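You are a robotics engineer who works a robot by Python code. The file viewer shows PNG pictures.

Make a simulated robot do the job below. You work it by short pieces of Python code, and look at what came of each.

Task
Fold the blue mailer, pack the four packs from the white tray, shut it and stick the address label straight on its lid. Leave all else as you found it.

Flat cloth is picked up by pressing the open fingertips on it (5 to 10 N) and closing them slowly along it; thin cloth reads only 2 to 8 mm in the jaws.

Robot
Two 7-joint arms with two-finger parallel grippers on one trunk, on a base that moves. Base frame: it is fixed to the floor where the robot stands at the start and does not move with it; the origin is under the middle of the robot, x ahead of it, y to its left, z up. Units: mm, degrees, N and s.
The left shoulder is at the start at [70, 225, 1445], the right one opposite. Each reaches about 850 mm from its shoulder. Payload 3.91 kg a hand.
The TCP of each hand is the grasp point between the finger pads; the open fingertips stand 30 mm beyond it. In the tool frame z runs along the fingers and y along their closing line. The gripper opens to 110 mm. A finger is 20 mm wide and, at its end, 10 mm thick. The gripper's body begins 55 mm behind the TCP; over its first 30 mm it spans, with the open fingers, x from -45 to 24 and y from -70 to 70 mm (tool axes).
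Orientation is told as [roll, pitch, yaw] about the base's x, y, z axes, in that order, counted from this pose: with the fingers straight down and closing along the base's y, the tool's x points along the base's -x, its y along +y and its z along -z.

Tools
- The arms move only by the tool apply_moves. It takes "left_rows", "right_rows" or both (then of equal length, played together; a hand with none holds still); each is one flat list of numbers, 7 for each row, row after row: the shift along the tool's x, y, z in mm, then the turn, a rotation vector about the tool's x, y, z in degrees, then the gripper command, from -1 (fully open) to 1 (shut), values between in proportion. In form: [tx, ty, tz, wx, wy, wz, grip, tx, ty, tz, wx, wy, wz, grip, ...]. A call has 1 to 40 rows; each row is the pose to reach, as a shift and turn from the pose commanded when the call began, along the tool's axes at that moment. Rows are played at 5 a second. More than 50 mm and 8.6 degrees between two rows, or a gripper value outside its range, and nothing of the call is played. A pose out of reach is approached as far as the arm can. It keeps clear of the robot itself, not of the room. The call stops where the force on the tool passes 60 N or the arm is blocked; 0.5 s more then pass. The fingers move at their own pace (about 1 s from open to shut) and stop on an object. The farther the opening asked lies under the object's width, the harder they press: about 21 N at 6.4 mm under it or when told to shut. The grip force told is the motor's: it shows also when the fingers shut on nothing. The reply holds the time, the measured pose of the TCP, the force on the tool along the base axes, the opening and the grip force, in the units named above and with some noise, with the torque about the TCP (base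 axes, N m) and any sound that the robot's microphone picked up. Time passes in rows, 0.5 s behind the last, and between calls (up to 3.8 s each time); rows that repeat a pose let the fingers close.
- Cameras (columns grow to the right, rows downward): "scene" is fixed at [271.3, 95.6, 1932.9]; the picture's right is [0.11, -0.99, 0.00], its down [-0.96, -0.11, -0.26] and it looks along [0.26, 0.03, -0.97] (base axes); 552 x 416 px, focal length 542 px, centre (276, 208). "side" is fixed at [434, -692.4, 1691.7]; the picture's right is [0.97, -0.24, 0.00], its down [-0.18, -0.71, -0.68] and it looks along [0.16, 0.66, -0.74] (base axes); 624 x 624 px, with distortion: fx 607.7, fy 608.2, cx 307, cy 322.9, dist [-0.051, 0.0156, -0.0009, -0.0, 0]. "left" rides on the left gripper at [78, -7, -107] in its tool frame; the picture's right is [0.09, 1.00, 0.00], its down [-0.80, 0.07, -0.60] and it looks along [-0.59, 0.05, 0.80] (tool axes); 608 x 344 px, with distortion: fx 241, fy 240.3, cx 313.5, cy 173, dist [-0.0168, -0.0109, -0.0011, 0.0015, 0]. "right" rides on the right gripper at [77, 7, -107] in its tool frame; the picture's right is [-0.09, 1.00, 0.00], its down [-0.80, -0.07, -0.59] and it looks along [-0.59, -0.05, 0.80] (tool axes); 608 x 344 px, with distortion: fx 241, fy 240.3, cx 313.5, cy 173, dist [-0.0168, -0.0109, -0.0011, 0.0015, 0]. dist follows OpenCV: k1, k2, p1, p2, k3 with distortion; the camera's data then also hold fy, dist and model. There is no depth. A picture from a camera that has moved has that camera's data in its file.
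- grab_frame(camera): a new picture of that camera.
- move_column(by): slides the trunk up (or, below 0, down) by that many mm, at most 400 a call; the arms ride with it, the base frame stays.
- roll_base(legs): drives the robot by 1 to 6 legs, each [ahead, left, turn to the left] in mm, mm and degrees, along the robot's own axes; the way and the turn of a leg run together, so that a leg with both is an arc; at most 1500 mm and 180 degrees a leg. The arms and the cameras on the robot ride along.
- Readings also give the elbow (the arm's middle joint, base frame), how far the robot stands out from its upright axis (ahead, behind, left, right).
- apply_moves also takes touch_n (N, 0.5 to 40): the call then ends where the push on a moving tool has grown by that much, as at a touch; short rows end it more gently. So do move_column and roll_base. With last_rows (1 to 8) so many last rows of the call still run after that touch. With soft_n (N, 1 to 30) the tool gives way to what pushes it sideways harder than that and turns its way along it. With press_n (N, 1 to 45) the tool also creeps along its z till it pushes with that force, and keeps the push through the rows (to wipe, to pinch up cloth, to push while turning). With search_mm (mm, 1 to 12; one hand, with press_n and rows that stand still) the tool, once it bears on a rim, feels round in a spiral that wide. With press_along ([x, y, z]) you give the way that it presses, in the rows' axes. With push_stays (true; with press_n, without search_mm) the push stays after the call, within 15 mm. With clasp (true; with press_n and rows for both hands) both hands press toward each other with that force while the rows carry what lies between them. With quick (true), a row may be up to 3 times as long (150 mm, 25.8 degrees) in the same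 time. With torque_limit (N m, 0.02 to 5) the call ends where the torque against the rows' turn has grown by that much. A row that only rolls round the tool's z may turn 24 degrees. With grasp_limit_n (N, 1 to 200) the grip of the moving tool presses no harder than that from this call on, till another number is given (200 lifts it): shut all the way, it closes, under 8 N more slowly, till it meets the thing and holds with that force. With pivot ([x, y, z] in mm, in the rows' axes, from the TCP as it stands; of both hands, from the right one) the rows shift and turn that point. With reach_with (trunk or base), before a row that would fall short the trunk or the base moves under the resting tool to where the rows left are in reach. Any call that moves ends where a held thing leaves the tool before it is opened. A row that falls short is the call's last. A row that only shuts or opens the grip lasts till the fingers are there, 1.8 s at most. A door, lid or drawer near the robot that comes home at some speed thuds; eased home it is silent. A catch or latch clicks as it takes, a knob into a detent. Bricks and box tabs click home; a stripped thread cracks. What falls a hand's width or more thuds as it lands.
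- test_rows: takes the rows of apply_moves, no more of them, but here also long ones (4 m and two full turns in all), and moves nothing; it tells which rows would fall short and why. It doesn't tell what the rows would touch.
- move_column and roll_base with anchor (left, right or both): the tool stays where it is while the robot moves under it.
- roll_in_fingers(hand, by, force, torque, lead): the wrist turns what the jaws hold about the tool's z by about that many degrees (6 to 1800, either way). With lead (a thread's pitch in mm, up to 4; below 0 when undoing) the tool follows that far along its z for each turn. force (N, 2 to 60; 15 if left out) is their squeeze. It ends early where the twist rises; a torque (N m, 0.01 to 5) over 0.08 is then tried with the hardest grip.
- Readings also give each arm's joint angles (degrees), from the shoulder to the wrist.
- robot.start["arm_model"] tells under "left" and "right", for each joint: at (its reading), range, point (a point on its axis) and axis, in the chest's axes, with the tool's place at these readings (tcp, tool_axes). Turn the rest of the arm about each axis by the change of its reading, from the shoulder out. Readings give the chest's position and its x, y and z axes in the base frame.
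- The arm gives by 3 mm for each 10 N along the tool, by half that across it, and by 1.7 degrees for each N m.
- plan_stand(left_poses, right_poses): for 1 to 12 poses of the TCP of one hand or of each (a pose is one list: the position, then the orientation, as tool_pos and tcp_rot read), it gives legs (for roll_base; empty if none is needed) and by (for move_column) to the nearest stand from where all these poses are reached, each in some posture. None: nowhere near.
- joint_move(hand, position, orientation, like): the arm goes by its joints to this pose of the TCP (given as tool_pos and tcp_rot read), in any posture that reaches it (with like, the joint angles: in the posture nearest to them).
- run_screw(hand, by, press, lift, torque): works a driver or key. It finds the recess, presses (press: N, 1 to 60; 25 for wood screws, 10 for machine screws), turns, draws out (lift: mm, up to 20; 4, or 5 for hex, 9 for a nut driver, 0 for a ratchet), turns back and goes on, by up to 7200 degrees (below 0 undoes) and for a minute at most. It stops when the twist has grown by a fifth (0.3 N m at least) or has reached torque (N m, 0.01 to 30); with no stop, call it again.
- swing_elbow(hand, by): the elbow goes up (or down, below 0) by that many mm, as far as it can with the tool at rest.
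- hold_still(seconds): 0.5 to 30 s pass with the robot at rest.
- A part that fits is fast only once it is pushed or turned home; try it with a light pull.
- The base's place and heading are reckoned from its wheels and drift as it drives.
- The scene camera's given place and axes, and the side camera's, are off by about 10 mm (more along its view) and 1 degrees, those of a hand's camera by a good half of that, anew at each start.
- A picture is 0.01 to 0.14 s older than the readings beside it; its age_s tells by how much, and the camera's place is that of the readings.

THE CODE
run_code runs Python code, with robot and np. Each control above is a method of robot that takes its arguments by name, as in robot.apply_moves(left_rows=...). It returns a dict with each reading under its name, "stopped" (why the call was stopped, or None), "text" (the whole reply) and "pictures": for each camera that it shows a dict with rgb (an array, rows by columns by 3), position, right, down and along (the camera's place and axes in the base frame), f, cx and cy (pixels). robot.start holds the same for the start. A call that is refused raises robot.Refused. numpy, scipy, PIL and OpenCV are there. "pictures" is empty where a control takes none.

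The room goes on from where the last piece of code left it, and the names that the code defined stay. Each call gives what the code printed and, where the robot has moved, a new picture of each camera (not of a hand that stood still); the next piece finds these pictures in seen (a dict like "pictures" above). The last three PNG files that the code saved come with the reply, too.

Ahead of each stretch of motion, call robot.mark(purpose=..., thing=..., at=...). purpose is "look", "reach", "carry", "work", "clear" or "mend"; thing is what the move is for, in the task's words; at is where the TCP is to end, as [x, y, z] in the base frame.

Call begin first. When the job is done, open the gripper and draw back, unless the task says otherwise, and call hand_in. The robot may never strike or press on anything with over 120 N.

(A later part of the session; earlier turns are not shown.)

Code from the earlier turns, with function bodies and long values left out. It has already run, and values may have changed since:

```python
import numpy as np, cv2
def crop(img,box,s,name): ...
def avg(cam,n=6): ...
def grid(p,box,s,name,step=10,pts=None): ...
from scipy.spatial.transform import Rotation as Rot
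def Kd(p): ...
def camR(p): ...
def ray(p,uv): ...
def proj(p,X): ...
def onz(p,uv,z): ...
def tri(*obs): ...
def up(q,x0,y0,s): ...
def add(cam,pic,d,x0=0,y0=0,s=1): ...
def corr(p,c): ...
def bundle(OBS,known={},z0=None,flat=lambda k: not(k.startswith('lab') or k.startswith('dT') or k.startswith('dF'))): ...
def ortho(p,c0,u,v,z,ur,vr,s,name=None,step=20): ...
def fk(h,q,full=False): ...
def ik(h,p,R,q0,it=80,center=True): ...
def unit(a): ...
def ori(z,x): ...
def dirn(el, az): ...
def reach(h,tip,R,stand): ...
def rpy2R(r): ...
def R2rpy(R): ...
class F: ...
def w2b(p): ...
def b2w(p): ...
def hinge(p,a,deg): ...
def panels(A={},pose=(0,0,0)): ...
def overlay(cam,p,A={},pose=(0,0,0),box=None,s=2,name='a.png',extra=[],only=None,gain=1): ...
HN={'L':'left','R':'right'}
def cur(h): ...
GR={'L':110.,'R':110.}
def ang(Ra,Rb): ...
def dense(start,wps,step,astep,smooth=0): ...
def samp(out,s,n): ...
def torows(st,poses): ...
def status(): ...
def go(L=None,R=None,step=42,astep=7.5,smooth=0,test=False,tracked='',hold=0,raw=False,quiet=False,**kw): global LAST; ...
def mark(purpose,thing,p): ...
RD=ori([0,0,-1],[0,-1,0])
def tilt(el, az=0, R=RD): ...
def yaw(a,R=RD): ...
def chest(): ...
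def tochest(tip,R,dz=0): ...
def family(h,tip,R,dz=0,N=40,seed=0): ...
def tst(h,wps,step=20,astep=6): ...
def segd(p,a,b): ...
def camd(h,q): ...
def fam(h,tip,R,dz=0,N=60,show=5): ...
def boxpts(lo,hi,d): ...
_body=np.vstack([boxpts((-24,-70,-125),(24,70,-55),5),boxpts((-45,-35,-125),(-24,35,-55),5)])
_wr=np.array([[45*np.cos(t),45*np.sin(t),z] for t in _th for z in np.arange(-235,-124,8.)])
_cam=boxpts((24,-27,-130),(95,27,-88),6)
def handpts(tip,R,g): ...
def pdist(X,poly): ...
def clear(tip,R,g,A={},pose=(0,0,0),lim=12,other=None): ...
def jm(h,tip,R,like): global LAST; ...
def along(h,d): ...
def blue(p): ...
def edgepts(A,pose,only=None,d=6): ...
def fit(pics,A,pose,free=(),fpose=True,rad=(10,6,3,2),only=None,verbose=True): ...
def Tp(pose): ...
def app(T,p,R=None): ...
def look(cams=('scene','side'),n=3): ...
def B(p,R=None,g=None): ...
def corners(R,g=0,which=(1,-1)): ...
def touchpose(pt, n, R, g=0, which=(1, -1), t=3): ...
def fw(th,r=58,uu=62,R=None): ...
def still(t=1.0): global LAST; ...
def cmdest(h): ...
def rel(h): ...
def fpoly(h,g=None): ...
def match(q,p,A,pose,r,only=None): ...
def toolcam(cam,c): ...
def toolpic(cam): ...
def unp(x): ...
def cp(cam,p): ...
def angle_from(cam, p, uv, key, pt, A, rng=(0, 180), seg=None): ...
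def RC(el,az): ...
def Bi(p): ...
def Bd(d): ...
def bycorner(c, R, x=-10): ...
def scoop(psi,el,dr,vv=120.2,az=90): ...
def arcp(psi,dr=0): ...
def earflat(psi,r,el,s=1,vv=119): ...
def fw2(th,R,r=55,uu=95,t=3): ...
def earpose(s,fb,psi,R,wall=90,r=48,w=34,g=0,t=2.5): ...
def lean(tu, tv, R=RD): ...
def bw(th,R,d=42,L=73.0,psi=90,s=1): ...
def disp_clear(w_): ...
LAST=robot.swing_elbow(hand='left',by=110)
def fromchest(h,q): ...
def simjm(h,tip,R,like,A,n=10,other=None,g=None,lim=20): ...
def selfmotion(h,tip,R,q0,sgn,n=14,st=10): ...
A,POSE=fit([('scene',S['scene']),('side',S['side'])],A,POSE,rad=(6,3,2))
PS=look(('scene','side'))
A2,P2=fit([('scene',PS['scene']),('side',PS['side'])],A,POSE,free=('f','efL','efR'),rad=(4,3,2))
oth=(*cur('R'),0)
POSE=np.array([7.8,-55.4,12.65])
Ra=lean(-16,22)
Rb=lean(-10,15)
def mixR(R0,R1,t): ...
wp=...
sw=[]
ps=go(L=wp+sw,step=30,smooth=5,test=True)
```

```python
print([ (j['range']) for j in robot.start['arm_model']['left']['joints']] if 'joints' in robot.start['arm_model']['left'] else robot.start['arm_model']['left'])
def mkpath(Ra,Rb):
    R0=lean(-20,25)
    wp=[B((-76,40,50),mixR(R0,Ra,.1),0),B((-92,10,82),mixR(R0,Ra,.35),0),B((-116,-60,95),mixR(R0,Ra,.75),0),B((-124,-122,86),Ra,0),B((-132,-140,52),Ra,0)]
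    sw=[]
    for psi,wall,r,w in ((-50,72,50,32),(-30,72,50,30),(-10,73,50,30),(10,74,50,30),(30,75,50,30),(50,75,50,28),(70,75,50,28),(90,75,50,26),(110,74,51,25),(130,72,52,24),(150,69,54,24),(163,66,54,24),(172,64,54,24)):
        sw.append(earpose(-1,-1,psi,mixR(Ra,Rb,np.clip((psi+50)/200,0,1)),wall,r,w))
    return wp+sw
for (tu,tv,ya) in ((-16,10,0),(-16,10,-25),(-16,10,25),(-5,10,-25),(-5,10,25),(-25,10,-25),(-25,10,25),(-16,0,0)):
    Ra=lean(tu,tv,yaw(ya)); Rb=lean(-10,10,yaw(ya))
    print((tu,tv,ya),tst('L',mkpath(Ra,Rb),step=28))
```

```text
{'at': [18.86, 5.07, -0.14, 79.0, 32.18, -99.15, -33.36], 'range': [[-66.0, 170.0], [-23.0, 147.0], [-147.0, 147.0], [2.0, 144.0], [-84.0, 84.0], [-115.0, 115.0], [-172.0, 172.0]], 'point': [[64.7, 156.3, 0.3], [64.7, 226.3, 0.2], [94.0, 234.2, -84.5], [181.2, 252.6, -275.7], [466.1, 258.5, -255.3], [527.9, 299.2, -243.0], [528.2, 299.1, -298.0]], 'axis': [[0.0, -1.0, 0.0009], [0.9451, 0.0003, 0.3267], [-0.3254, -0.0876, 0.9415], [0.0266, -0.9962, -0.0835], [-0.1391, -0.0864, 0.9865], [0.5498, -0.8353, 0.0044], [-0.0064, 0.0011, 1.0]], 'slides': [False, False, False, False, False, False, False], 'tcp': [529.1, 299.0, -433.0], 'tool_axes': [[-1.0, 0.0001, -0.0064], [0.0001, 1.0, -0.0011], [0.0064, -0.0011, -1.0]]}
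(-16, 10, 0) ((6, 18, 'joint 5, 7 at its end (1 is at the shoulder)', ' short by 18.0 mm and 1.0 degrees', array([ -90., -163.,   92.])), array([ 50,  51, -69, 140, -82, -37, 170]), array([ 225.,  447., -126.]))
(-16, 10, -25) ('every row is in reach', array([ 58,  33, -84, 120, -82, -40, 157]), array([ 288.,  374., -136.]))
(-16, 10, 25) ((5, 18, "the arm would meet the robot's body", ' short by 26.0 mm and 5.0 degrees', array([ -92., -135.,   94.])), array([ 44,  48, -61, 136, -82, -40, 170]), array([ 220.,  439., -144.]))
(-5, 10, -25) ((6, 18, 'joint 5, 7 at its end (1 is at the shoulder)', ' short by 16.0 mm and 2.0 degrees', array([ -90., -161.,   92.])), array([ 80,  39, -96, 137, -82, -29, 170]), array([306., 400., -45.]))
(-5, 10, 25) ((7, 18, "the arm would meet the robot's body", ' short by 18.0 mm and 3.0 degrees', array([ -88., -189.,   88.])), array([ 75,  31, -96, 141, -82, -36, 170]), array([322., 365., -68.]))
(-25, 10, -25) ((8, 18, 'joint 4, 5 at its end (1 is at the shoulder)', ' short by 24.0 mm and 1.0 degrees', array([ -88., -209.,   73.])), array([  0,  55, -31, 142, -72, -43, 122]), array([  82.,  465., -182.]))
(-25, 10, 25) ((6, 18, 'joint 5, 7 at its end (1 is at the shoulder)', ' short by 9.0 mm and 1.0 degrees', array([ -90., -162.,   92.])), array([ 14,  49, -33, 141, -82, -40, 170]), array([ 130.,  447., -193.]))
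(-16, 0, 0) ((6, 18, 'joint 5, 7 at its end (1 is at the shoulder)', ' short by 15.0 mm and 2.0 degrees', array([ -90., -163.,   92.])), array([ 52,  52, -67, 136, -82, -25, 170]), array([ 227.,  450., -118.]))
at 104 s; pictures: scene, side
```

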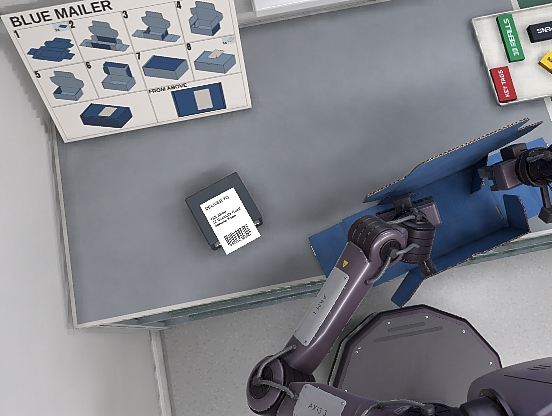

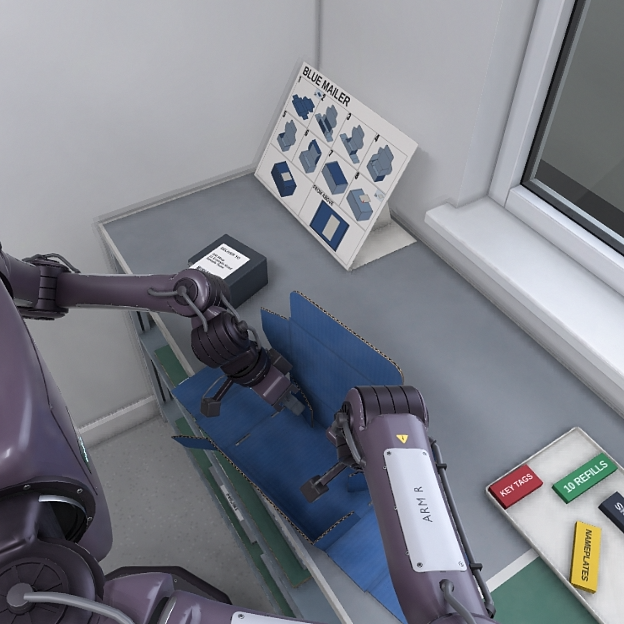

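```python
for (tu,tv,ya,yb) in ((-16,10,-30,-25),(-16,10,-40,-25),(-16,12,-40,-15),(-14,14,-45,-25)):
    Ra=lean(tu,tv,yaw(ya)); Rb=lean(-12,14,yaw(yb))
    print((tu,tv,ya),tst('L',mkpath(Ra,Rb),step=28))
Ra=lean(-16,12,yaw(-40)); Rb=lean(-12,14,yaw(-25)); pth=mkpath(Ra,Rb)
ps=go(L=pth,step=26,smooth=4,test=True)
for p in ps['L']: print(np.round(Bi(p[0])),{k:v for k,v in clear(*p,{**A,'ebL':130,'f':68},POSE,lim=20,other=oth).items() if k[0]!='f' or 'ef' not in k})
```

```text
(-16, 10, -30) ('every row is in reach', array([ 52,  35, -80, 123, -82, -48, 153]), array([ 269.,  382., -156.]))
(-16, 10, -40) ('every row is in reach', array([ 52,  35, -80, 123, -82, -48, 153]), array([ 269.,  382., -157.]))
(-16, 12, -40) ((8, 18, 'joint 4, 5 at its end (1 is at the shoulder)', ' short by 12.0 mm and 1.0 degrees', array([ -88., -208.,   74.])), array([ 51,  51, -79, 142, -82, -45, 144]), array([ 227.,  445., -127.]))
(-14, 14, -45) ((8, 18, 'joint 4, 5 at its end (1 is at the shoulder)', ' short by 16.0 mm and 2.0 degrees', array([ -87., -205.,   80.])), array([ 66,  45, -93, 142, -82, -44, 150]), array([271., 424., -93.]))
rows 19 left hand would fall short: row 8 (row 8: joint 4, 5 at its end (1 is at the shoulder); short by 11.0 mm and 2.0 degrees; another posture of the arm reaches the last pose; with reach_with the robot looks for a place from which the rows are in reach)
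[-78.  36.  54.] {'fp-ebL': 0.1, 'fm-ebL': 0.1, 'hands': 74.0}
[-87.  20.  71.] {'fp-ebL': 8.1, 'fm-ebL': 8.7, 'hands': 82.0}
[-95.   0.  84.] {'hands': 94.0}
[-103.  -23.   88.] {'hands': 109.0}
[-112.  -47.   93.] {'hands': 128.0}
[-118.  -72.   93.] {'hands': 145.0}
[-121.  -97.   90.] {'fp-f': 16.7, 'fm-f': 15.5, 'hands': 158.0}
[-124. -121.   85.] {'fp-f': 16.8, 'fm-f': 18.0, 'hands': 175.0}
[-129. -134.   63.] {'fp-f': 19.9, 'hands': 188.0}
[-135. -137.   40.] {'hands': 195.0}
[-143. -130.   17.] {'hands': 202.0}
[-161. -113.   20.] {'hands': 204.0}
[-169.  -90.   27.] {'hands': 197.0}
[-166.  -66.   33.] {'hands': 182.0}
[-151.  -46.   37.] {'hands': 158.0}
[-129.  -35.   38.] {'hands': 131.0}
[-104.  -36.   38.] {'hands': 109.0}
[-81. -47.  37.] {'hands': 94.0}
[-67. -67.  32.] {'fp-f': 12.4, 'fm-f': 8.4, 'hands': 94.0}
at 104 s; pictures: scene, side
```

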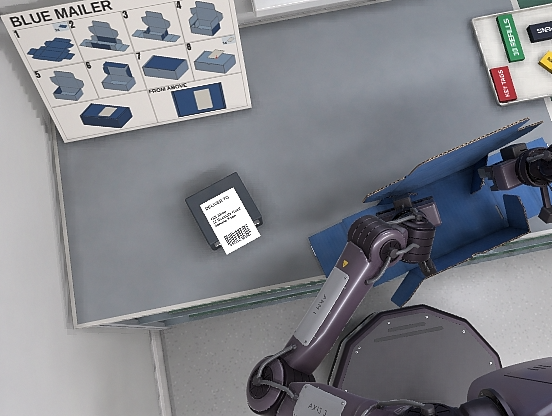

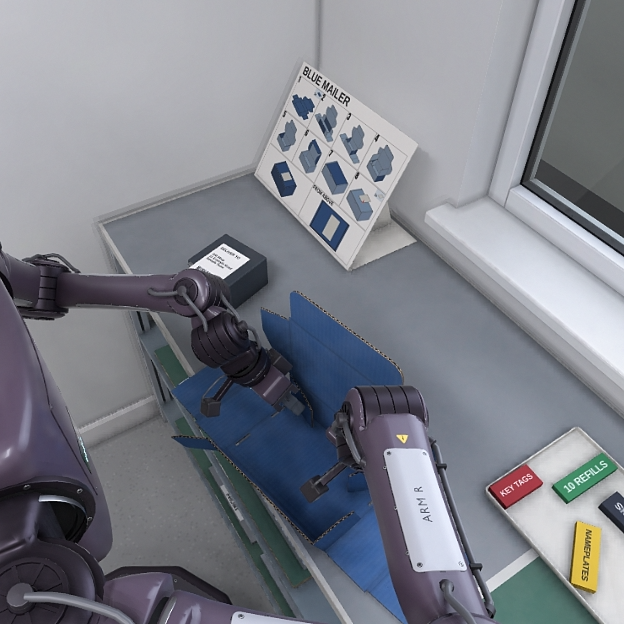

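```python
def mkpath(Ra,Rb):
    R0=lean(-20,25)
    wp=[B((-76,40,50),mixR(R0,Ra,.1),0),B((-92,10,82),mixR(R0,Ra,.35),0),B((-116,-60,92),mixR(R0,Ra,.75),0),B((-128,-122,84),Ra,0),B((-134,-146,62),Ra,0),B((-140,-143,28),Ra,0)]
    sw=[]
    for psi,wall,r,w in ((-32,72,52,36),(-10,73,50,32),(10,74,50,30),(30,75,50,30),(50,75,50,28),(70,75,50,28),(90,75,50,26),(110,74,51,25),(130,72,52,24),(150,69,54,24),(163,66,54,24),(172,64,54,24)):
        sw.append(earpose(-1,-1,psi,mixR(Ra,Rb,np.clip((psi+50)/200,0,1)),wall,r,w))
    return wp+sw
Ra=lean(-14,5,yaw(-42)); Rb=lean(-12,13,yaw(-25)); pth=mkpath(Ra,Rb)
ps=go(L=pth,step=26,smooth=4,test=True)
for p in ps['L']: print(np.round(Bi(p[0])),{k:v for k,v in clear(*p,{**A,'ebL':130,'f':70},POSE,lim=20,other=oth).items()})
```

```text
rows 19 every row is in reach
[-78.  36.  54.] {'fp-ebL': 0.0, 'fm-ebL': 0.0, 'body-dL': 18.5, 'hands': 74.0}
[-87.  20.  71.] {'fp-ebL': 7.8, 'fm-ebL': 8.4, 'hands': 82.0}
[-95.   0.  83.] {'hands': 93.0}
[-104.  -24.   87.] {'hands': 106.0}
[-112.  -48.   90.] {'hands': 124.0}
[-118.  -72.   90.] {'hands': 140.0}
[-123.  -97.   87.] {'fp-f': 15.7, 'fp-efL': 16.5, 'fm-f': 14.5, 'fm-efL': 16.2, 'hands': 153.0}
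[-128. -122.   83.] {'fp-f': 15.7, 'fp-efL': 15.8, 'fm-f': 16.9, 'fm-efL': 18.0, 'hands': 169.0}
[-133. -141.   67.] {'fp-efL': 12.4, 'hands': 186.0}
[-137. -144.   43.] {'fp-efL': 6.7, 'hands': 193.0}
[-147. -135.   25.] {'fp-efL': 0.0, 'fm-efL': 6.9, 'hands': 197.0}
[-162. -114.   23.] {'fp-efL': 0.1, 'fm-efL': 0.0, 'hands': 197.0}
[-169.  -91.   27.] {'fm-efL': 14.5, 'hands': 191.0}
[-166.  -66.   33.] {'hands': 178.0}
[-151.  -46.   37.] {'hands': 155.0}
[-129.  -35.   38.] {'hands': 128.0}
[-103.  -36.   38.] {'hands': 107.0}
[-81. -47.  37.] {'hands': 93.0}
[-67. -67.  32.] {'fp-f': 11.4, 'fm-f': 7.4, 'hands': 93.0}
at 104 s; pictures: scene, side
```

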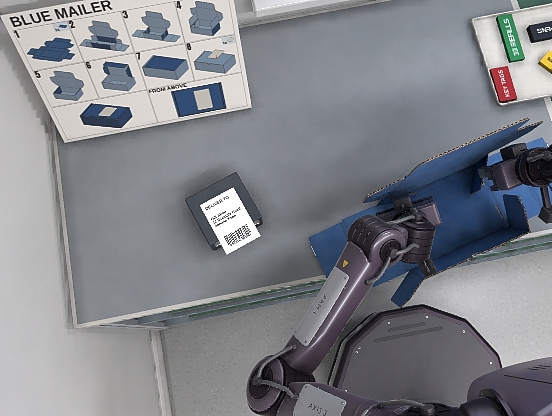

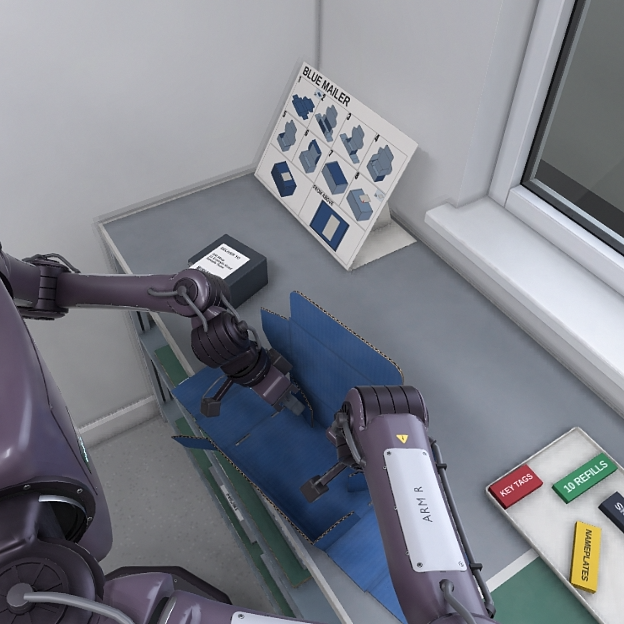

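```python
mark('reach','left front ear of the blue mailer',pth[5][0])
go(L=pth[:6],step=30,smooth=4)
if LAST['stopped'] is None:
    mark('work','left front ear of the blue mailer',pth[-1][0])
    go(L=pth[6:],step=18,smooth=2,tracked='L')
```

```text
L tip [ -98.  -225.5   26.5] z [ 0.22  0.14 -0.97] x [-0.47 -0.85 -0.23] F [ 0.2 -0.2  0.6] M [0.01 0.01 0.  ] open 0.0 gf 16.3 q [ 53  55 -91 139 -66 -42 130]
R tip [85.6  8.2 72.3] z [-0.23  0.27 -0.93] x [ 0.17 -0.93 -0.32] F [ 0.1  1.1 15.6] M [0.02 0.04 0.03] open 0.0 gf 16.4 q [  84   42 -101  109  -57  -18  140]
t 106.8 stopped: None ["left joints allow a turn about the tool's z of: [320.0, -40.0]"]
L tip [ -41.9 -133.6   32.9] z [ 0.16  0.27 -0.95] x [-0.21 -0.93 -0.3 ] F [0.6 0.6 0.7] M [-0.   -0.01  0.01] open 0.0 gf 16.3 q [ 63  35 -92 124 -75 -43 157]
R tip [85.5  8.2 72.4] z [-0.23  0.27 -0.93] x [ 0.17 -0.93 -0.32] F [ 0.4  0.3 16.1] M [0.06 0.05 0.02] open 0.0 gf 17.1 q [  84   42 -102  110  -57  -18  140]
t 109.8 stopped: None ["left joints allow a turn about the tool's z of: [350.0, -20.0]"]
at 110 s; pictures: scene, left, side
```

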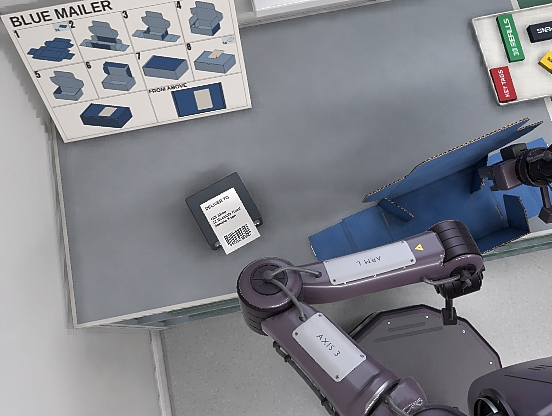

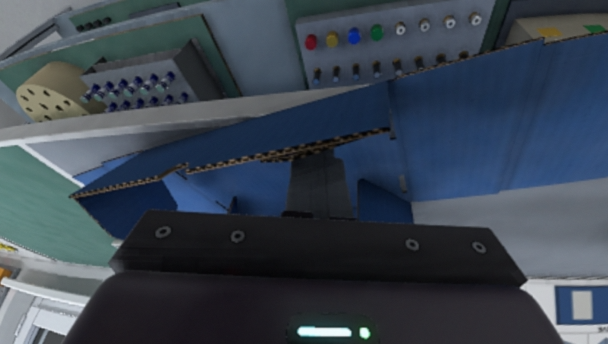

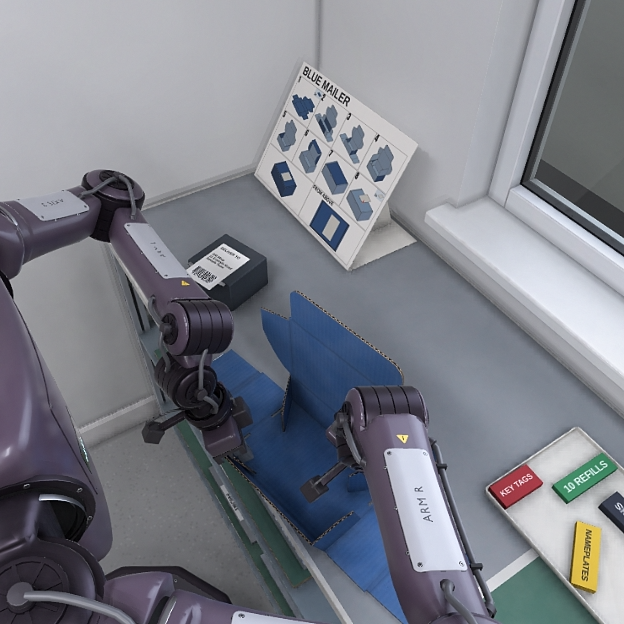

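```python
PS=look(('scene','side','left','right'))
A.update(efL=168,f=66,ebL=110)
A2,P2=fit([('scene',PS['scene']),('side',PS['side']),('left',PS['left'])],A,POSE,free=('f',),rad=(6,4,3,2))
overlay('left',PS['left'],A2,POSE,box=(40,20,560,260),s=2.5,name='a.png',gain=1.5,extra=fpoly('L'))
overlay('side',PS['side'],A2,POSE,box=(150,270,440,600),s=3.5,name='b.png',gain=1.3)
overlay('right',PS['right'],A2,POSE,box=(200,0,608,240),s=2.5,name='c.png',gain=1.5)
```

```text
pose [  7.05 -54.71  12.56] {'f': 71.2} n [329, 352, 270] med 1.1
at 110 s; pictures: a.png, b.png, c.png
```

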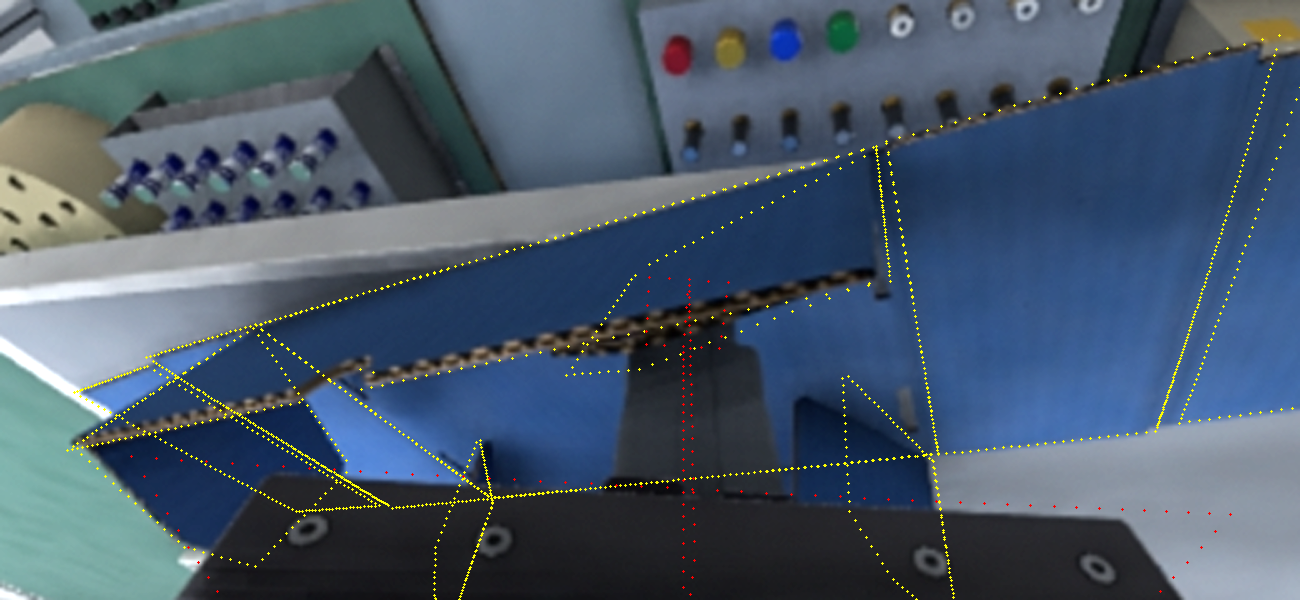

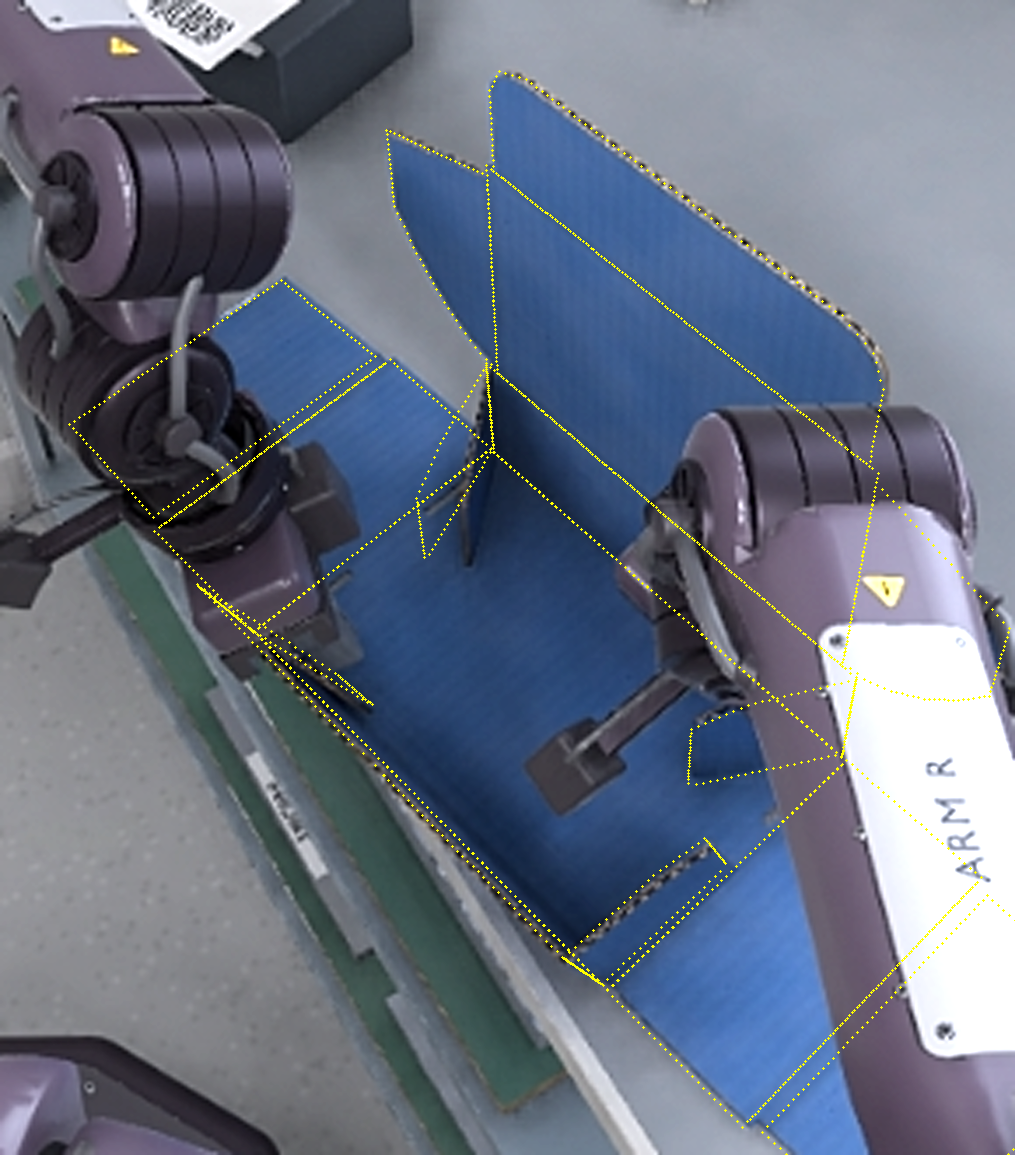

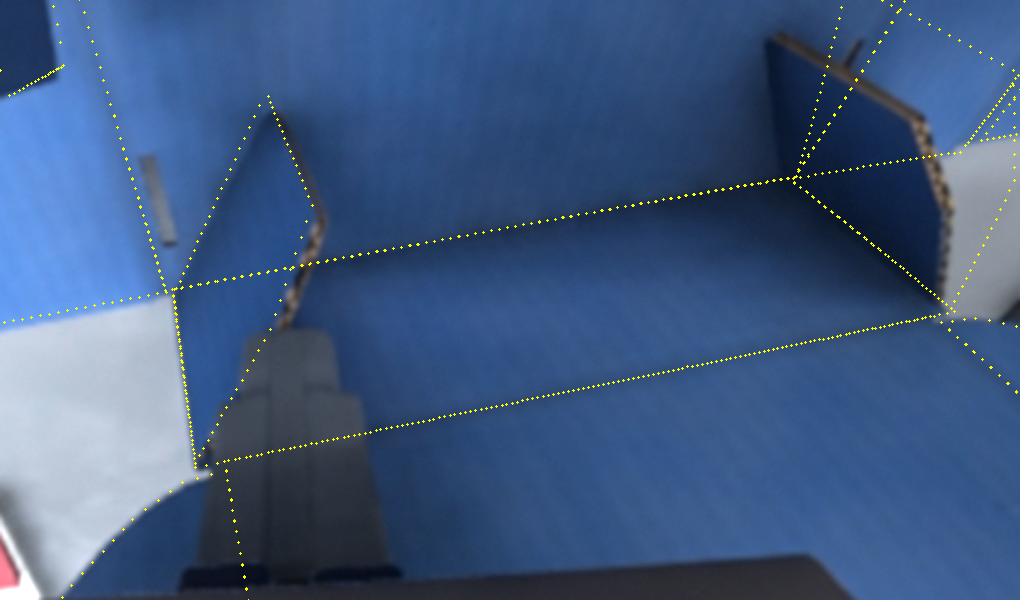

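```python
def lean2(tu,tv,R=RD): return Rot.from_euler('xy',[tv,tu],degrees=True).as_matrix()@R
A.update(f=70,efL=86,ebL=122)
Rb=lean(-12,13,yaw(-25)); Rc=lean(-12,5,yaw(-25)); Rd=lean(-10,8,yaw(-15))
def fwp(th,R,r=60,uu=-95): return fw2(th,R,r,uu)
p1=[B((-72,-56,42),Rb,0),B((-82,-58,75),Rb,0),B((-88,-75,98),Rc,0),B((-94,-112,90),Rc,0),B((-95,-122,72),Rc,0),fwp(72,Rd,60),fwp(82,Rd,60),fwp(92,Rd,60)]
for p in p1: print(np.round(Bi(p[0])),clear(*p,A,POSE,other=oth))
print(tst('L',p1))
# entry poses under the strip
for tu,tv in ((0,45),(-15,45),(-15,35),(-30,35)):
    R_=lean2(tu,tv); w_=B(np.array([-262,-52,-28])+37*R_[:,1],R_,64)
    o=fam('L',w_[0],w_[1],show=4)
```

```text
[-72. -56.  42.] {'hands': 89.0}
[-82. -58.  75.] {'hands': 97.0}
[-88. -75.  98.] {'hands': 103.0}
[ -94. -112.   90.] {'hands': 128.0}
[ -95. -122.   72.] {'fp-f': 5.2, 'fm-f': 9.6, 'hands': 132.0}
[ -95. -110.   52.] {'fp-f': 0.0, 'fp-efL': 5.5, 'fm-f': 0.2, 'hands': 122.0}
[ -95. -100.   57.] {'fp-f': 0.1, 'fp-efL': 5.6, 'fm-f': 0.1, 'hands': 119.0}
[-95. -90.  60.] {'fp-f': 0.1, 'fp-efL': 5.8, 'fm-f': 0.0, 'hands': 115.0}
((9, 10, 'joint 5, 7 at its end (1 is at the shoulder)', ' short by 9.0 mm and 4.0 degrees', array([ -61., -182.,   53.])), array([ 64,  37, -90, 132, -82, -36, 170]), array([ 291.,  391., -110.]))
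L [-272.55 -171.62  -28.  ] z [-0.15  0.69 -0.71] x [ 0.15 -0.69 -0.71] 0
      [-58  -7   4 128   3 -26   2] elbow [-176.  192. -176.] j5 [  83.  230. -290.] 139
      [-55  31 -15 128  32 -30  22] elbow [-136.  377. -165.] j5 [  81.  242. -293.] 138
      [-33  60 -48 126  55 -38  39] elbow [ -12.  479. -144.] j5 [  81.  258. -299.] 135
      [  47   60 -141  123   80  -54   57] elbow [ 171.  481. -120.] j5 [  88.  282. -307.] 131
L [-271.32 -171.34  -37.58] z [ 0.02  0.73 -0.68] x [ 0.33 -0.65 -0.68] 0
      [-55  -8  18 125 -22 -21  24] elbow [-169.  192. -186.] j5 [  75.  286. -301.] 148
      [-60  16   5 125  -2 -19  37] elbow [-174.  311. -162.] j5 [  77.  291. -298.] 154
      [-37  69 -44 123  43 -26  66] elbow [   4.  501. -105.] j5 [  80.  308. -301.] 159
      [  51   68 -145  121   66  -37   80] elbow [151. 500. -91.] j5 [  87.  323. -306.] 160
L [-271.32 -171.34  -37.58] z [ 0.08  0.61 -0.79] x [ 0.32 -0.77 -0.55] 0
      [-51  -4  22 127 -33 -35  33] elbow [-154.  210. -205.] j5 [ 102.  310. -283.] 136
      [-58  27   7 128 -11 -30  52] elbow [-149.  365. -160.] j5 [ 108.  320. -275.] 150
      [-42  77 -31 127  24 -32  82] elbow [ 24. 516. -70.] j5 [ 121.  335. -269.] 164
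      [  64   79 -145  127   36  -36   93] elbow [118. 519. -44.] j5 [ 128.  342. -268.] 168
L [-267.72 -170.53  -46.5 ] z [ 0.27  0.65 -0.71] x [ 0.46 -0.74 -0.5 ] 0
      [-43  -6  34 118 -55 -23  46] elbow [-127.  204. -230.] j5 [  99.  361. -305.] 153
      [-57  27  14 120 -24 -13  65] elbow [-147.  365. -162.] j5 [ 108.  363. -292.] 168
      [-37  81 -40 120  26 -13  95] elbow [ 40. 520. -58.] j5 [ 114.  368. -289.] 177
      [  60   80 -145  120   39  -17  103] elbow [111. 520. -45.] j5 [ 116.  373. -290.] 178
at 110 s; pictures: scene, side
```

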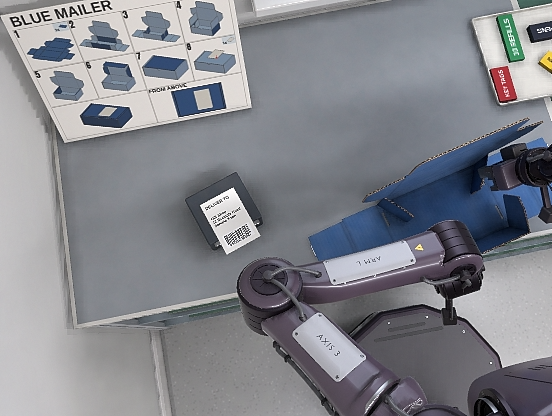

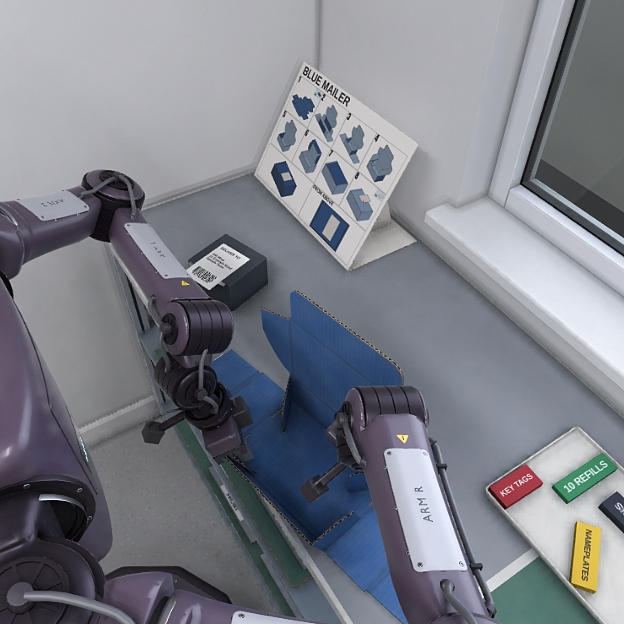

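```python
def sgeo(s,o,phi):
    d=lambda a:np.array([s*np.cos(np.radians(a)),0,np.sin(np.radians(a))]); n=lambda a:np.array([s*np.sin(np.radians(a)),0,-np.cos(np.radians(a))])
    P0=np.array([s*120.5,0,0]); P1=P0+79*d(o); P2=P1+7*d(o+phi/2)
    return P0,P2,d(o),n(o),d(o+phi),n(o+phi)
def stripose(s,o,phi,r,lam,al,g,v,R0=RD,t=1.5,full=False):
    R=lean2(s*lam,al,R0); P0,P2,do,no,di,ni=sgeo(s,o,phi)
    inw=np.array([-s,0,0]); sa=1 if R[:,1]@inw>0 else -1; kA,kB=('fp','fm') if sa>0 else ('fm','fp')
    H=handpts([0,v,0],R,g); XA=H[kA]; XA=XA[np.abs(XA[:,1])<71.5]
    cA=np.array([0,v,0])+sa*(g/2+5)*R[:,1]
    sh=ni*(P2@ni+t-(XA@ni).min())+di*(P2@di+r-cA@di)
    tip=np.array([0,v,0])+sh; XB=H[kB]+sh; XB=XB[((XB-P0)@do<79)&(np.abs(XB[:,1])<77)]
    gap=((XB-P0)@no).min()-t if len(XB) else 99; hB=(XB[((XB-P0)@no).argmin()]-P0)@do if len(XB) else -1
    rc=((XA+sh)[(XA@ni).argmin()]-P2)@di
    return (B(tip,R,g),gap,hB,rc) if full else B(tip,R,g)
SCH=[(0,0,55,12,45,70,-50),(10,8,50,15,45,70,-50),(20,16,44,19,44,70,-50),(33,28,40,24,42,70,-50),(46,38,43,30,37,70,-50),(58,46,50,34,30,70,-49),(70,54,56,36,24,70,-48),(82,62,60,36,20,70,-47),
     (88,75,61,30,17,70,-46),(89,90,62,23,15,70,-45),(90,100,61,21,14,70,-45),(90,112,60,17,13,66,-45),(90,125,60,12,12,58,-45),(90,140,59,8,12,47,-45),(90,155,58,4,12,35,-45),(90,168,57,1,12,23,-45),(90,180,56,0,12,10,-45)]
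FP=[]
for k in SCH:
    w_,gap,hB,rc=stripose(-1,*k,full=True); FP.append(w_)
    A_={**A,'f':82,'b':88,'ebL':90,'efL':90,'oL':k[0],'rL':k[1]/2,'iL':k[1]/2}
    print(k,np.round(Bi(w_[0])),'Bgap',round(gap,1),'hB',round(hB),'rc',round(rc),{a:b for a,b in clear(*w_,A_,POSE,lim=9,other=oth).items() if a[-2:] not in('oL','iL','rL') or a[0]!='f'},disp_clear(w_))
```

```text
(0, 0, 55, 12, 45, 70, -50) [-301.  -50.  -47.] Bgap 99 hB -1 rc 52 {'hands': 316.0} 185
(10, 8, 50, 15, 45, 70, -50) [-303.  -50.  -15.] Bgap 99 hB -1 rc 60 {'hands': 312.0} 174
(20, 16, 44, 19, 44, 70, -50) [-293.  -50.   18.] Bgap 99 hB -1 rc 67 {'hands': 301.0} 162
(33, 28, 40, 24, 42, 70, -50) [-261.  -50.   59.] Bgap 99 hB -1 rc 78 {'hands': 269.0} 162
(46, 38, 43, 30, 37, 70, -50) [-226.  -50.   85.] Bgap 99 hB -1 rc 40 {'hands': 230.0} 179
(58, 46, 50, 34, 30, 70, -49) [-193.  -49.  102.] Bgap 99 hB -1 rc 50 {'hands': 196.0} 198
(70, 54, 56, 36, 24, 70, -48) [-154.  -48.  108.] Bgap 99 hB -1 rc 59 {'hands': 158.0} 209
(82, 62, 60, 36, 20, 70, -47) [-115.  -47.  100.] Bgap 11.1 hB 78 rc 60 {'hands': 122.0} 224
(88, 75, 61, 30, 17, 70, -46) [-97. -46.  88.] Bgap 1.6 hB 68 rc 57 {'fp-efL': 7.9, 'hands': 107.0} 236
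(89, 90, 62, 23, 15, 70, -45) [-92. -45.  75.] Bgap 0.1 hB 59 rc 58 {'fp-efL': 5.2, 'hands': 103.0} 242
(90, 100, 61, 21, 14, 70, -45) [-91. -45.  65.] Bgap 1.1 hB 50 rc 58 {'fp-efL': 5.1, 'hands': 99.0} 241
(90, 112, 60, 17, 13, 66, -45) [-93. -45.  55.] Bgap 1.9 hB 43 rc 58 {'fp-efL': 5.9, 'hands': 93.0} 241
(90, 125, 60, 12, 12, 58, -45) [-95. -45.  46.] Bgap 0.6 hB 38 rc 58 {'fp-efL': 4.6, 'hands': 86.0} 244
(90, 140, 59, 8, 12, 47, -45) [-99. -45.  37.] Bgap -0.0 hB 31 rc 58 {'fp-efL': 4.0, 'hands': 86.0} 244
(90, 155, 58, 4, 12, 35, -45) [-105.  -45.   29.] Bgap 0.6 hB 26 rc 58 {'fp-efL': 4.6, 'hands': 87.0} 243
(90, 168, 57, 1, 12, 23, -45) [-112.  -45.   25.] Bgap 1.0 hB 23 rc 58 {'fp-efL': 5.0, 'hands': 88.0} 241
(90, 180, 56, 0, 12, 10, -45) [-117.  -45.   23.] Bgap -0.0 hB 79 rc 54 {'fp-efL': 4.0, 'fm-efL': 6.0, 'hands': 91.0} 238
at 110 s; pictures: none, as the robot has not moved
```

```python
SCH[:5]=[(0,0,36,12,45,70,-53),(10,7,31,15,45,70,-53),(20,14,27,19,44,70,-52),(33,25,25,24,42,70,-51),(46,35,37,30,37,70,-50)]
SCH[5]=(58,45,48,34,30,70,-49)
FP=[stripose(-1,*k) for k in SCH]
Rc=lean(-12,5,yaw(-32)); Rd=lean(-12,10,yaw(-32))
p1=[B((-72,-56,42),Rb,0),B((-82,-58,75),Rb,0),B((-88,-75,98),Rc,0),B((-96,-113,90),Rc,0),B((-98,-125,70),Rc,0),fwp(72,Rd,62,-98),fwp(82,Rd,62,-98),fwp(92,Rd,62,-98)]
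R0_=FP[0][1]; e0=Bi(FP[0][0])
p2=[B((-112,-112,52),lean(-12,14,yaw(-28)),0),B((-190,-125,25),lean2(-12,32,yaw(-12)),40),B(e0+[0,-45,10],R0_,70),B(e0+[0,-12,-8],R0_,70),FP[0]]
def tst2(h,wps,step=48,astep=12):
    st=(*cur(h),GR[h]); out=[]
    r=robot.test_rows(**{HN[h]+'_rows':torows(st,wps)}); return r['text']
allp=p1+p2+FP[1:]
print(len(allp),tst2('L',allp))
def track(h,wps,q=None,dz=0):
    q=np.array(LAST[HN[h]+'_joint angles'] if q is None else q,float); st=(*cur(h),GR[h])
    for w_ in wps:
        d=dense(st,[w_],15,4); 
        for p,R,g in samp(*d,int(np.ceil(d[1][-1]))):
            pc,Rc_=tochest(p,R,dz); q,e,a=ik(HN[h],pc,Rc_,q,it=15,center=False)
        st=w_; print(np.round(Bi(w_[0])),np.round(q).astype(int),round(e,1),round(a,1),round(camd(h,q)))
    return q
track('L',allp)
```

```text
29 left hand would fall short: row 11, 12, 13, 14, 15, 16, 17, 18, 19, 20, 21, 26, 27, 28, 29 (row 11: joint 3, 4, 7 at its end (1 is at the shoulder); short by 110.0 mm and 28.0 degrees; another posture of the arm reaches the last pose; with reach_with the robot looks for a place from which the rows are in reach)
[-72. -56.  42.] [ 64  37 -90 124 -76 -40 156] 0.0 0.0 188
[-82. -58.  75.] [ 68  38 -88 129 -81 -35 162] 0.0 0.0 188
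[-88. -75.  98.] [ 72  40 -86 131 -82 -22 157] 0.2 0.0 181
[ -96. -113.   90.] [ 72  40 -89 137 -82 -26 163] 0.2 0.0 184
[ -98. -125.   70.] [ 69  39 -92 136 -80 -31 162] 0.0 0.0 186
[ -98. -112.   54.] [ 67  39 -95 135 -78 -39 160] 0.0 0.0 188
[ -98. -102.   59.] [ 68  40 -94 134 -78 -37 158] 0.0 0.0 188
[-98. -91.  63.] [ 69  41 -93 133 -78 -35 156] 0.0 0.0 187
[-112. -112.   52.] [ 66  41 -97 137 -78 -45 164] 0.0 0.0 189
[-190. -125.   25.] [  88   33 -145  142  -31  -79  170] 35.1 4.1 171
[-282.  -98.  -33.] [  83   24 -145  134  -13  -99  170] 171.4 15.4 153
[-282.  -65.  -51.] [  88   20 -145  133   -6  -94  170] 218.7 18.6 158
[-282.  -53.  -43.] [  95    1 -145  141  -10 -102  170] 292.8 29.1 150
[-283.  -53.  -18.] [  97    3 -145  142  -13 -103  170] 281.3 30.3 149
[-278.  -52.    7.] [ 102    4 -145  142  -11 -102  170] 277.1 32.2 150
[-256.  -51.   44.] [ 114   -1 -145  142    2  -98  170] 289.6 34.7 154
[-227.  -50.   78.] [ 137  -21 -145  142   41  -95  170] 346.7 42.8 157
[-194.  -49.  100.] [ 168  -21 -145  142   73  -81  170] 446.8 60.3 170
[-154.  -48.  108.] [  80   -4 -145  142   82  -49   43] 355.5 74.2 126
[-115.  -47.  100.] [ 101   70 -142  142  -12  -32  147] 6.2 0.7 186
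[-97. -46.  88.] [ 102   55 -136  139  -24  -33  165] 0.0 0.0 187
[-92. -45.  75.] [  89   51 -117  135  -44  -34  170] 0.1 4.4 187
[-91. -45.  65.] [  81   51 -108  133  -51  -34  170] 0.0 3.6 188
[-93. -45.  55.] [ 66  48 -92 129 -65 -37 170] 0.0 4.0 188
[-95. -45.  46.] [ 52  42 -75 125 -82 -41 170] 0.1 5.8 189
[-99. -45.  37.] [ 55  38 -79 122 -82 -42 170] 14.3 8.1 189
[-105.  -45.   29.] [ 60  35 -85 120 -82 -41 170] 21.5 12.0 189
[-112.  -45.   25.] [ 64  33 -90 119 -82 -39 170] 25.8 14.8 189
[-117.  -45.   23.] [ 64  33 -91 119 -82 -39 170] 25.9 15.3 189
at 110 s; pictures: scene, side
```

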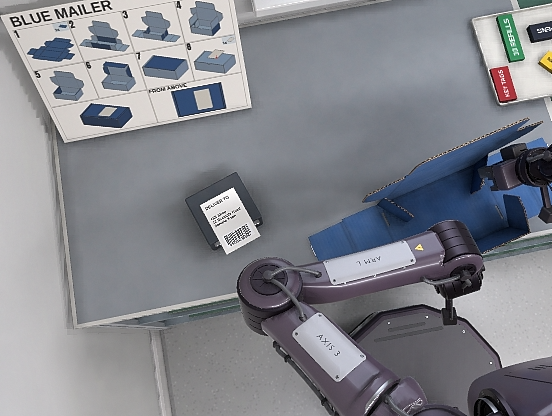

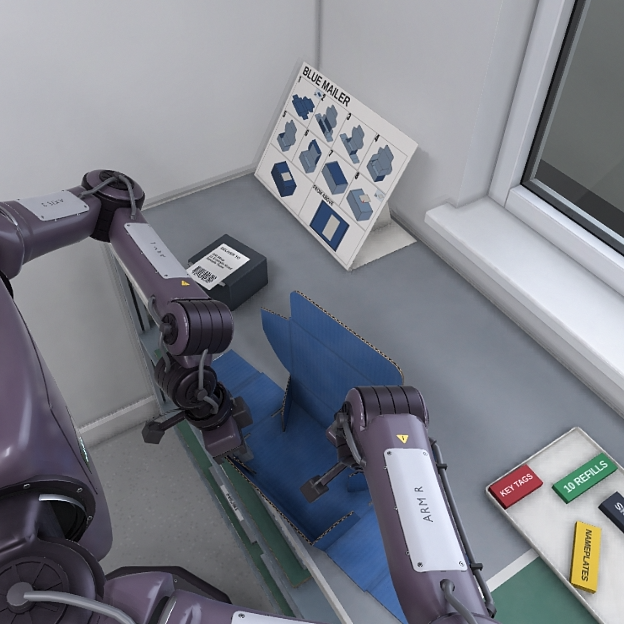

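```python
for i in (0,3,5,7,9,12,16):
    print(SCH[i]); o=fam('L',FP[i][0],FP[i][1],show=5)
```

```text
(0, 0, 36, 12, 45, 70, -53)
L [-255.38 -168.79  -42.54] z [-0.01  0.72 -0.69] x [ 0.3  -0.66 -0.69] 0
      [-57  -4  10 125 -11 -22  19] elbow [-174.  207. -182.] j5 [  79.  258. -305.] 146
      [-58  17  -1 125   6 -21  31] elbow [-168.  311. -170.] j5 [  80.  264. -304.] 150
      [-52  46 -21 124  30 -25  47] elbow [ -90.  439. -146.] j5 [  80.  274. -306.] 152
      [-29  65 -53 123  47 -31  60] elbow [   9.  493. -128.] j5 [  82.  284. -309.] 153
      [  50   62 -145  120   71  -44   76] elbow [ 172.  484. -110.] j5 [  91.  302. -315.] 152
(33, 25, 25, 24, 42, 70, -51)
L [-231.07 -161.28   43.7 ] z [ 0.15  0.72 -0.68] x [ 0.43 -0.67 -0.61] 0
      [-58  -7  20 139 -35 -29  42] elbow [-178.  197. -175.] j5 [  87.  289. -232.] 146
      [-62   9  14 140 -21 -27  49] elbow [-187.  276. -156.] j5 [  89.  292. -229.] 151
      [-54  81 -25 139  39 -30  77] elbow [ 31. 521. -47.] j5 [  97.  308. -225.] 163
      [-14  86 -67 139  45 -31  80] elbow [ 63. 524. -40.] j5 [  98.  310. -226.] 163
      [  62   84 -145  139   50  -33   82] elbow [ 94. 523. -35.] j5 [ 100.  312. -226.] 164
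(58, 45, 48, 34, 30, 70, -49)
L [-170.98 -145.75  100.23] none
(82, 62, 60, 36, 20, 70, -47)
L [ -94.58 -126.55  100.41] z [ 0.46  0.45 -0.76] x [ 0.4  -0.87 -0.28] 0
      [-21  15   6 139 -82 -48 116] elbow [ -19.  304. -278.] j5 [ 239.  274. -159.] 174
      [-21  16   6 140 -81 -48 116] elbow [ -19.  312. -276.] j5 [ 239.  274. -158.] 174
      [-21  22   3 140 -76 -46 118] elbow [ -15.  342. -266.] j5 [ 239.  273. -156.] 176
      [-14  55 -15 142 -49 -38 129] elbow [  41.  470. -174.] j5 [ 241.  268. -142.] 183
      [  2  70 -35 142 -36 -35 135] elbow [  86.  503. -114.] j5 [ 243.  266. -138.] 184
(89, 90, 62, 23, 15, 70, -45)
L [ -72.06 -119.44   75.25] z [ 0.31  0.34 -0.89] x [ 0.31 -0.92 -0.24] 0
      [ 18  42 -38 132 -82 -48 156] elbow [ 152.  418. -214.] j5 [ 308.  196. -124.] 187
      [ 18  42 -38 132 -82 -48 156] elbow [ 152.  418. -214.] j5 [ 308.  196. -124.] 187
      [ 18  42 -38 132 -82 -48 156] elbow [ 152.  418. -214.] j5 [ 308.  196. -124.] 187
      [ 26  47 -48 133 -76 -46 159] elbow [ 172.  437. -185.] j5 [ 306.  194. -120.] 188
      [ 66  55 -92 134 -56 -37 169] elbow [237. 461. -75.] j5 [ 301.  185. -111.] 188
(90, 125, 60, 12, 12, 58, -45)
L [ -74.68 -120.03   46.13] z [ 0.15  0.25 -0.96] x [ 0.26 -0.94 -0.2 ] 0
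      [-21  -7 -10 128 -40 -94  59] elbow [ -23.  186. -284.] j5 [ 252.  163. -212.] 93
      [-21  -3 -14 129 -29 -94  53] elbow [ -25.  205. -286.] j5 [ 247.  158. -212.] 88
      [-21   2 -19 130 -13 -93  45] elbow [ -23.  230. -287.] j5 [ 240.  149. -211.] 81
      [-20   4 -22 130  -6 -93  40] elbow [ -20.  242. -288.] j5 [ 237.  144. -211.] 77
      [-17  10 -29 130  15 -93  29] elbow [  -5.  269. -289.] j5 [ 232.  130. -210.] 66
(90, 180, 56, 0, 12, 10, -45)
L [ -96.51 -124.93   23.  ] z [-0.05  0.2  -0.98] x [ 0.21 -0.95 -0.21] 0
      [  86   28 -115  121  -71  -28 -166] elbow [337. 351. -25.] j5 [ 326.   87. -132.] 185
      [ 115    3 -145  124  -39  -14 -151] elbow [344. 232. 111.] j5 [ 307.   82. -129.] 177
      [-14  10 -24 125 -24 -99  62] elbow [  13.  272. -292.] j5 [ 261.  148. -223.] 92
      [-11  17 -32 125  -4 -99  51] elbow [  27.  304. -288.] j5 [ 251.  138. -225.] 82
      [ -4  24 -44 125  24 -99  36] elbow [  60.  336. -280.] j5 [ 241.  122. -228.] 67
at 110 s; pictures: none, as the robot has not moved
```

```python
def track2(h,wps,q,st,off=(0,0,0),verbose=False,move=None):
    # off: robot shift in W; move: first pass from no shift to off with the hand riding (False) or anchored (True)
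    q=np.array(q,float); off=np.array(off,float); worst=0; marg=99; lim=np.array(robot.start['arm_model'][HN[h]]['range']); tot=0
    if move:
        for t in np.linspace(0,1,10)[1:]:
            pc,Rc_=tochest(st[0]-off*t,st[1]); q,e,a=ik(HN[h],pc,Rc_,q,it=15,center=False); worst=max(worst,e,a)
    for w_ in wps:
        d=dense(st,[w_],20,5)
        for p,R,g in samp(*d,int(np.ceil(d[1][-1]))):
            pc,Rc_=tochest(p-off,R); q0=q; q,e,a=ik(HN[h],pc,Rc_,q,it=12,center=False); worst=max(worst,e,a); tot+=np.abs(q-q0).max()
            marg=min(marg,np.minimum(q-lim[:,0],lim[:,1]-q).min())
        st=w_
        if verbose: print(np.round(Bi(w_[0])),np.round(q).astype(int),round(e,1),round(a,1),round(camd(h,q)))
        if worst>8 and not verbose: break
    return round(worst,1),round(marg,1),round(tot),q
qL=LAST['left_joint angles']; stL=(*cur('L'),0)
for dz in (0,100):
  for dv in (-80,-130,-180):
    for du in (-100,0,100):
        r=track2('L',allp,qL,stL,(du,dv,dz),move=True); print((du,dv,dz),r[:3],np.round(r[3]).astype(int))
```

```text
(-100, -80, 0) (np.float64(23.5), np.float64(2.0), 119) [ 31  34 -74 125 -77 -83 159]
(0, -80, 0) (np.float64(4.2), np.float64(2.0), 388) [ 67  32 -88 104 -82 -33 170]
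(100, -80, 0) (np.float64(0.0), np.float64(6.3), 292) [ 67  51 -89 111 -75 -30 159]
(-100, -130, 0) (np.float64(61.5), np.float64(2.0), 158) [  86   28 -145  114    2  -66  156]
(0, -130, 0) (np.float64(0.8), np.float64(2.0), 312) [  83   27 -106   96  -70  -20  170]
(100, -130, 0) (np.float64(0.0), np.float64(8.3), 264) [ 71  46 -91 101 -73 -26 153]
(-100, -180, 0) (np.float64(2.9), np.float64(2.0), 235) [  84    5 -108   72  -69  -12  170]
(0, -180, 0) (np.float64(0.0), np.float64(5.7), 261) [  83   23 -106   84  -68  -16  163]
(100, -180, 0) (np.float64(0.0), np.float64(8.2), 240) [ 75  40 -93  89 -70 -22 148]
(-100, -80, 100) (np.float64(65.9), np.float64(2.0), 152) [  62   26 -145   96   36  -66  129]
(0, -80, 100) (np.float64(0.3), np.float64(2.0), 297) [  75   24 -117   94  -56  -27  170]
(100, -80, 100) (np.float64(0.0), np.float64(23.0), 259) [  63   46 -101   99  -55  -33  148]
(-100, -130, 100) (np.float64(8.5), np.float64(2.0), 138) [  64   27 -145   92   21  -60  138]
(0, -130, 100) (np.float64(0.0), np.float64(9.4), 265) [  74   22 -113   84  -56  -23  163]
(100, -130, 100) (np.float64(0.0), np.float64(23.0), 241) [  66   41 -101   89  -55  -28  145]
(-100, -180, 100) (np.float64(0.0), np.float64(3.7), 224) [  77   -2 -121   59  -55   -8  168]
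(0, -180, 100) (np.float64(0.0), np.float64(17.5), 241) [  72   18 -109   71  -57  -19  154]
(100, -180, 100) (np.float64(0.0), np.float64(22.0), 227) [  68   35 -101   77  -55  -22  141]
at 110 s; pictures: none, as the robot has not moved
```

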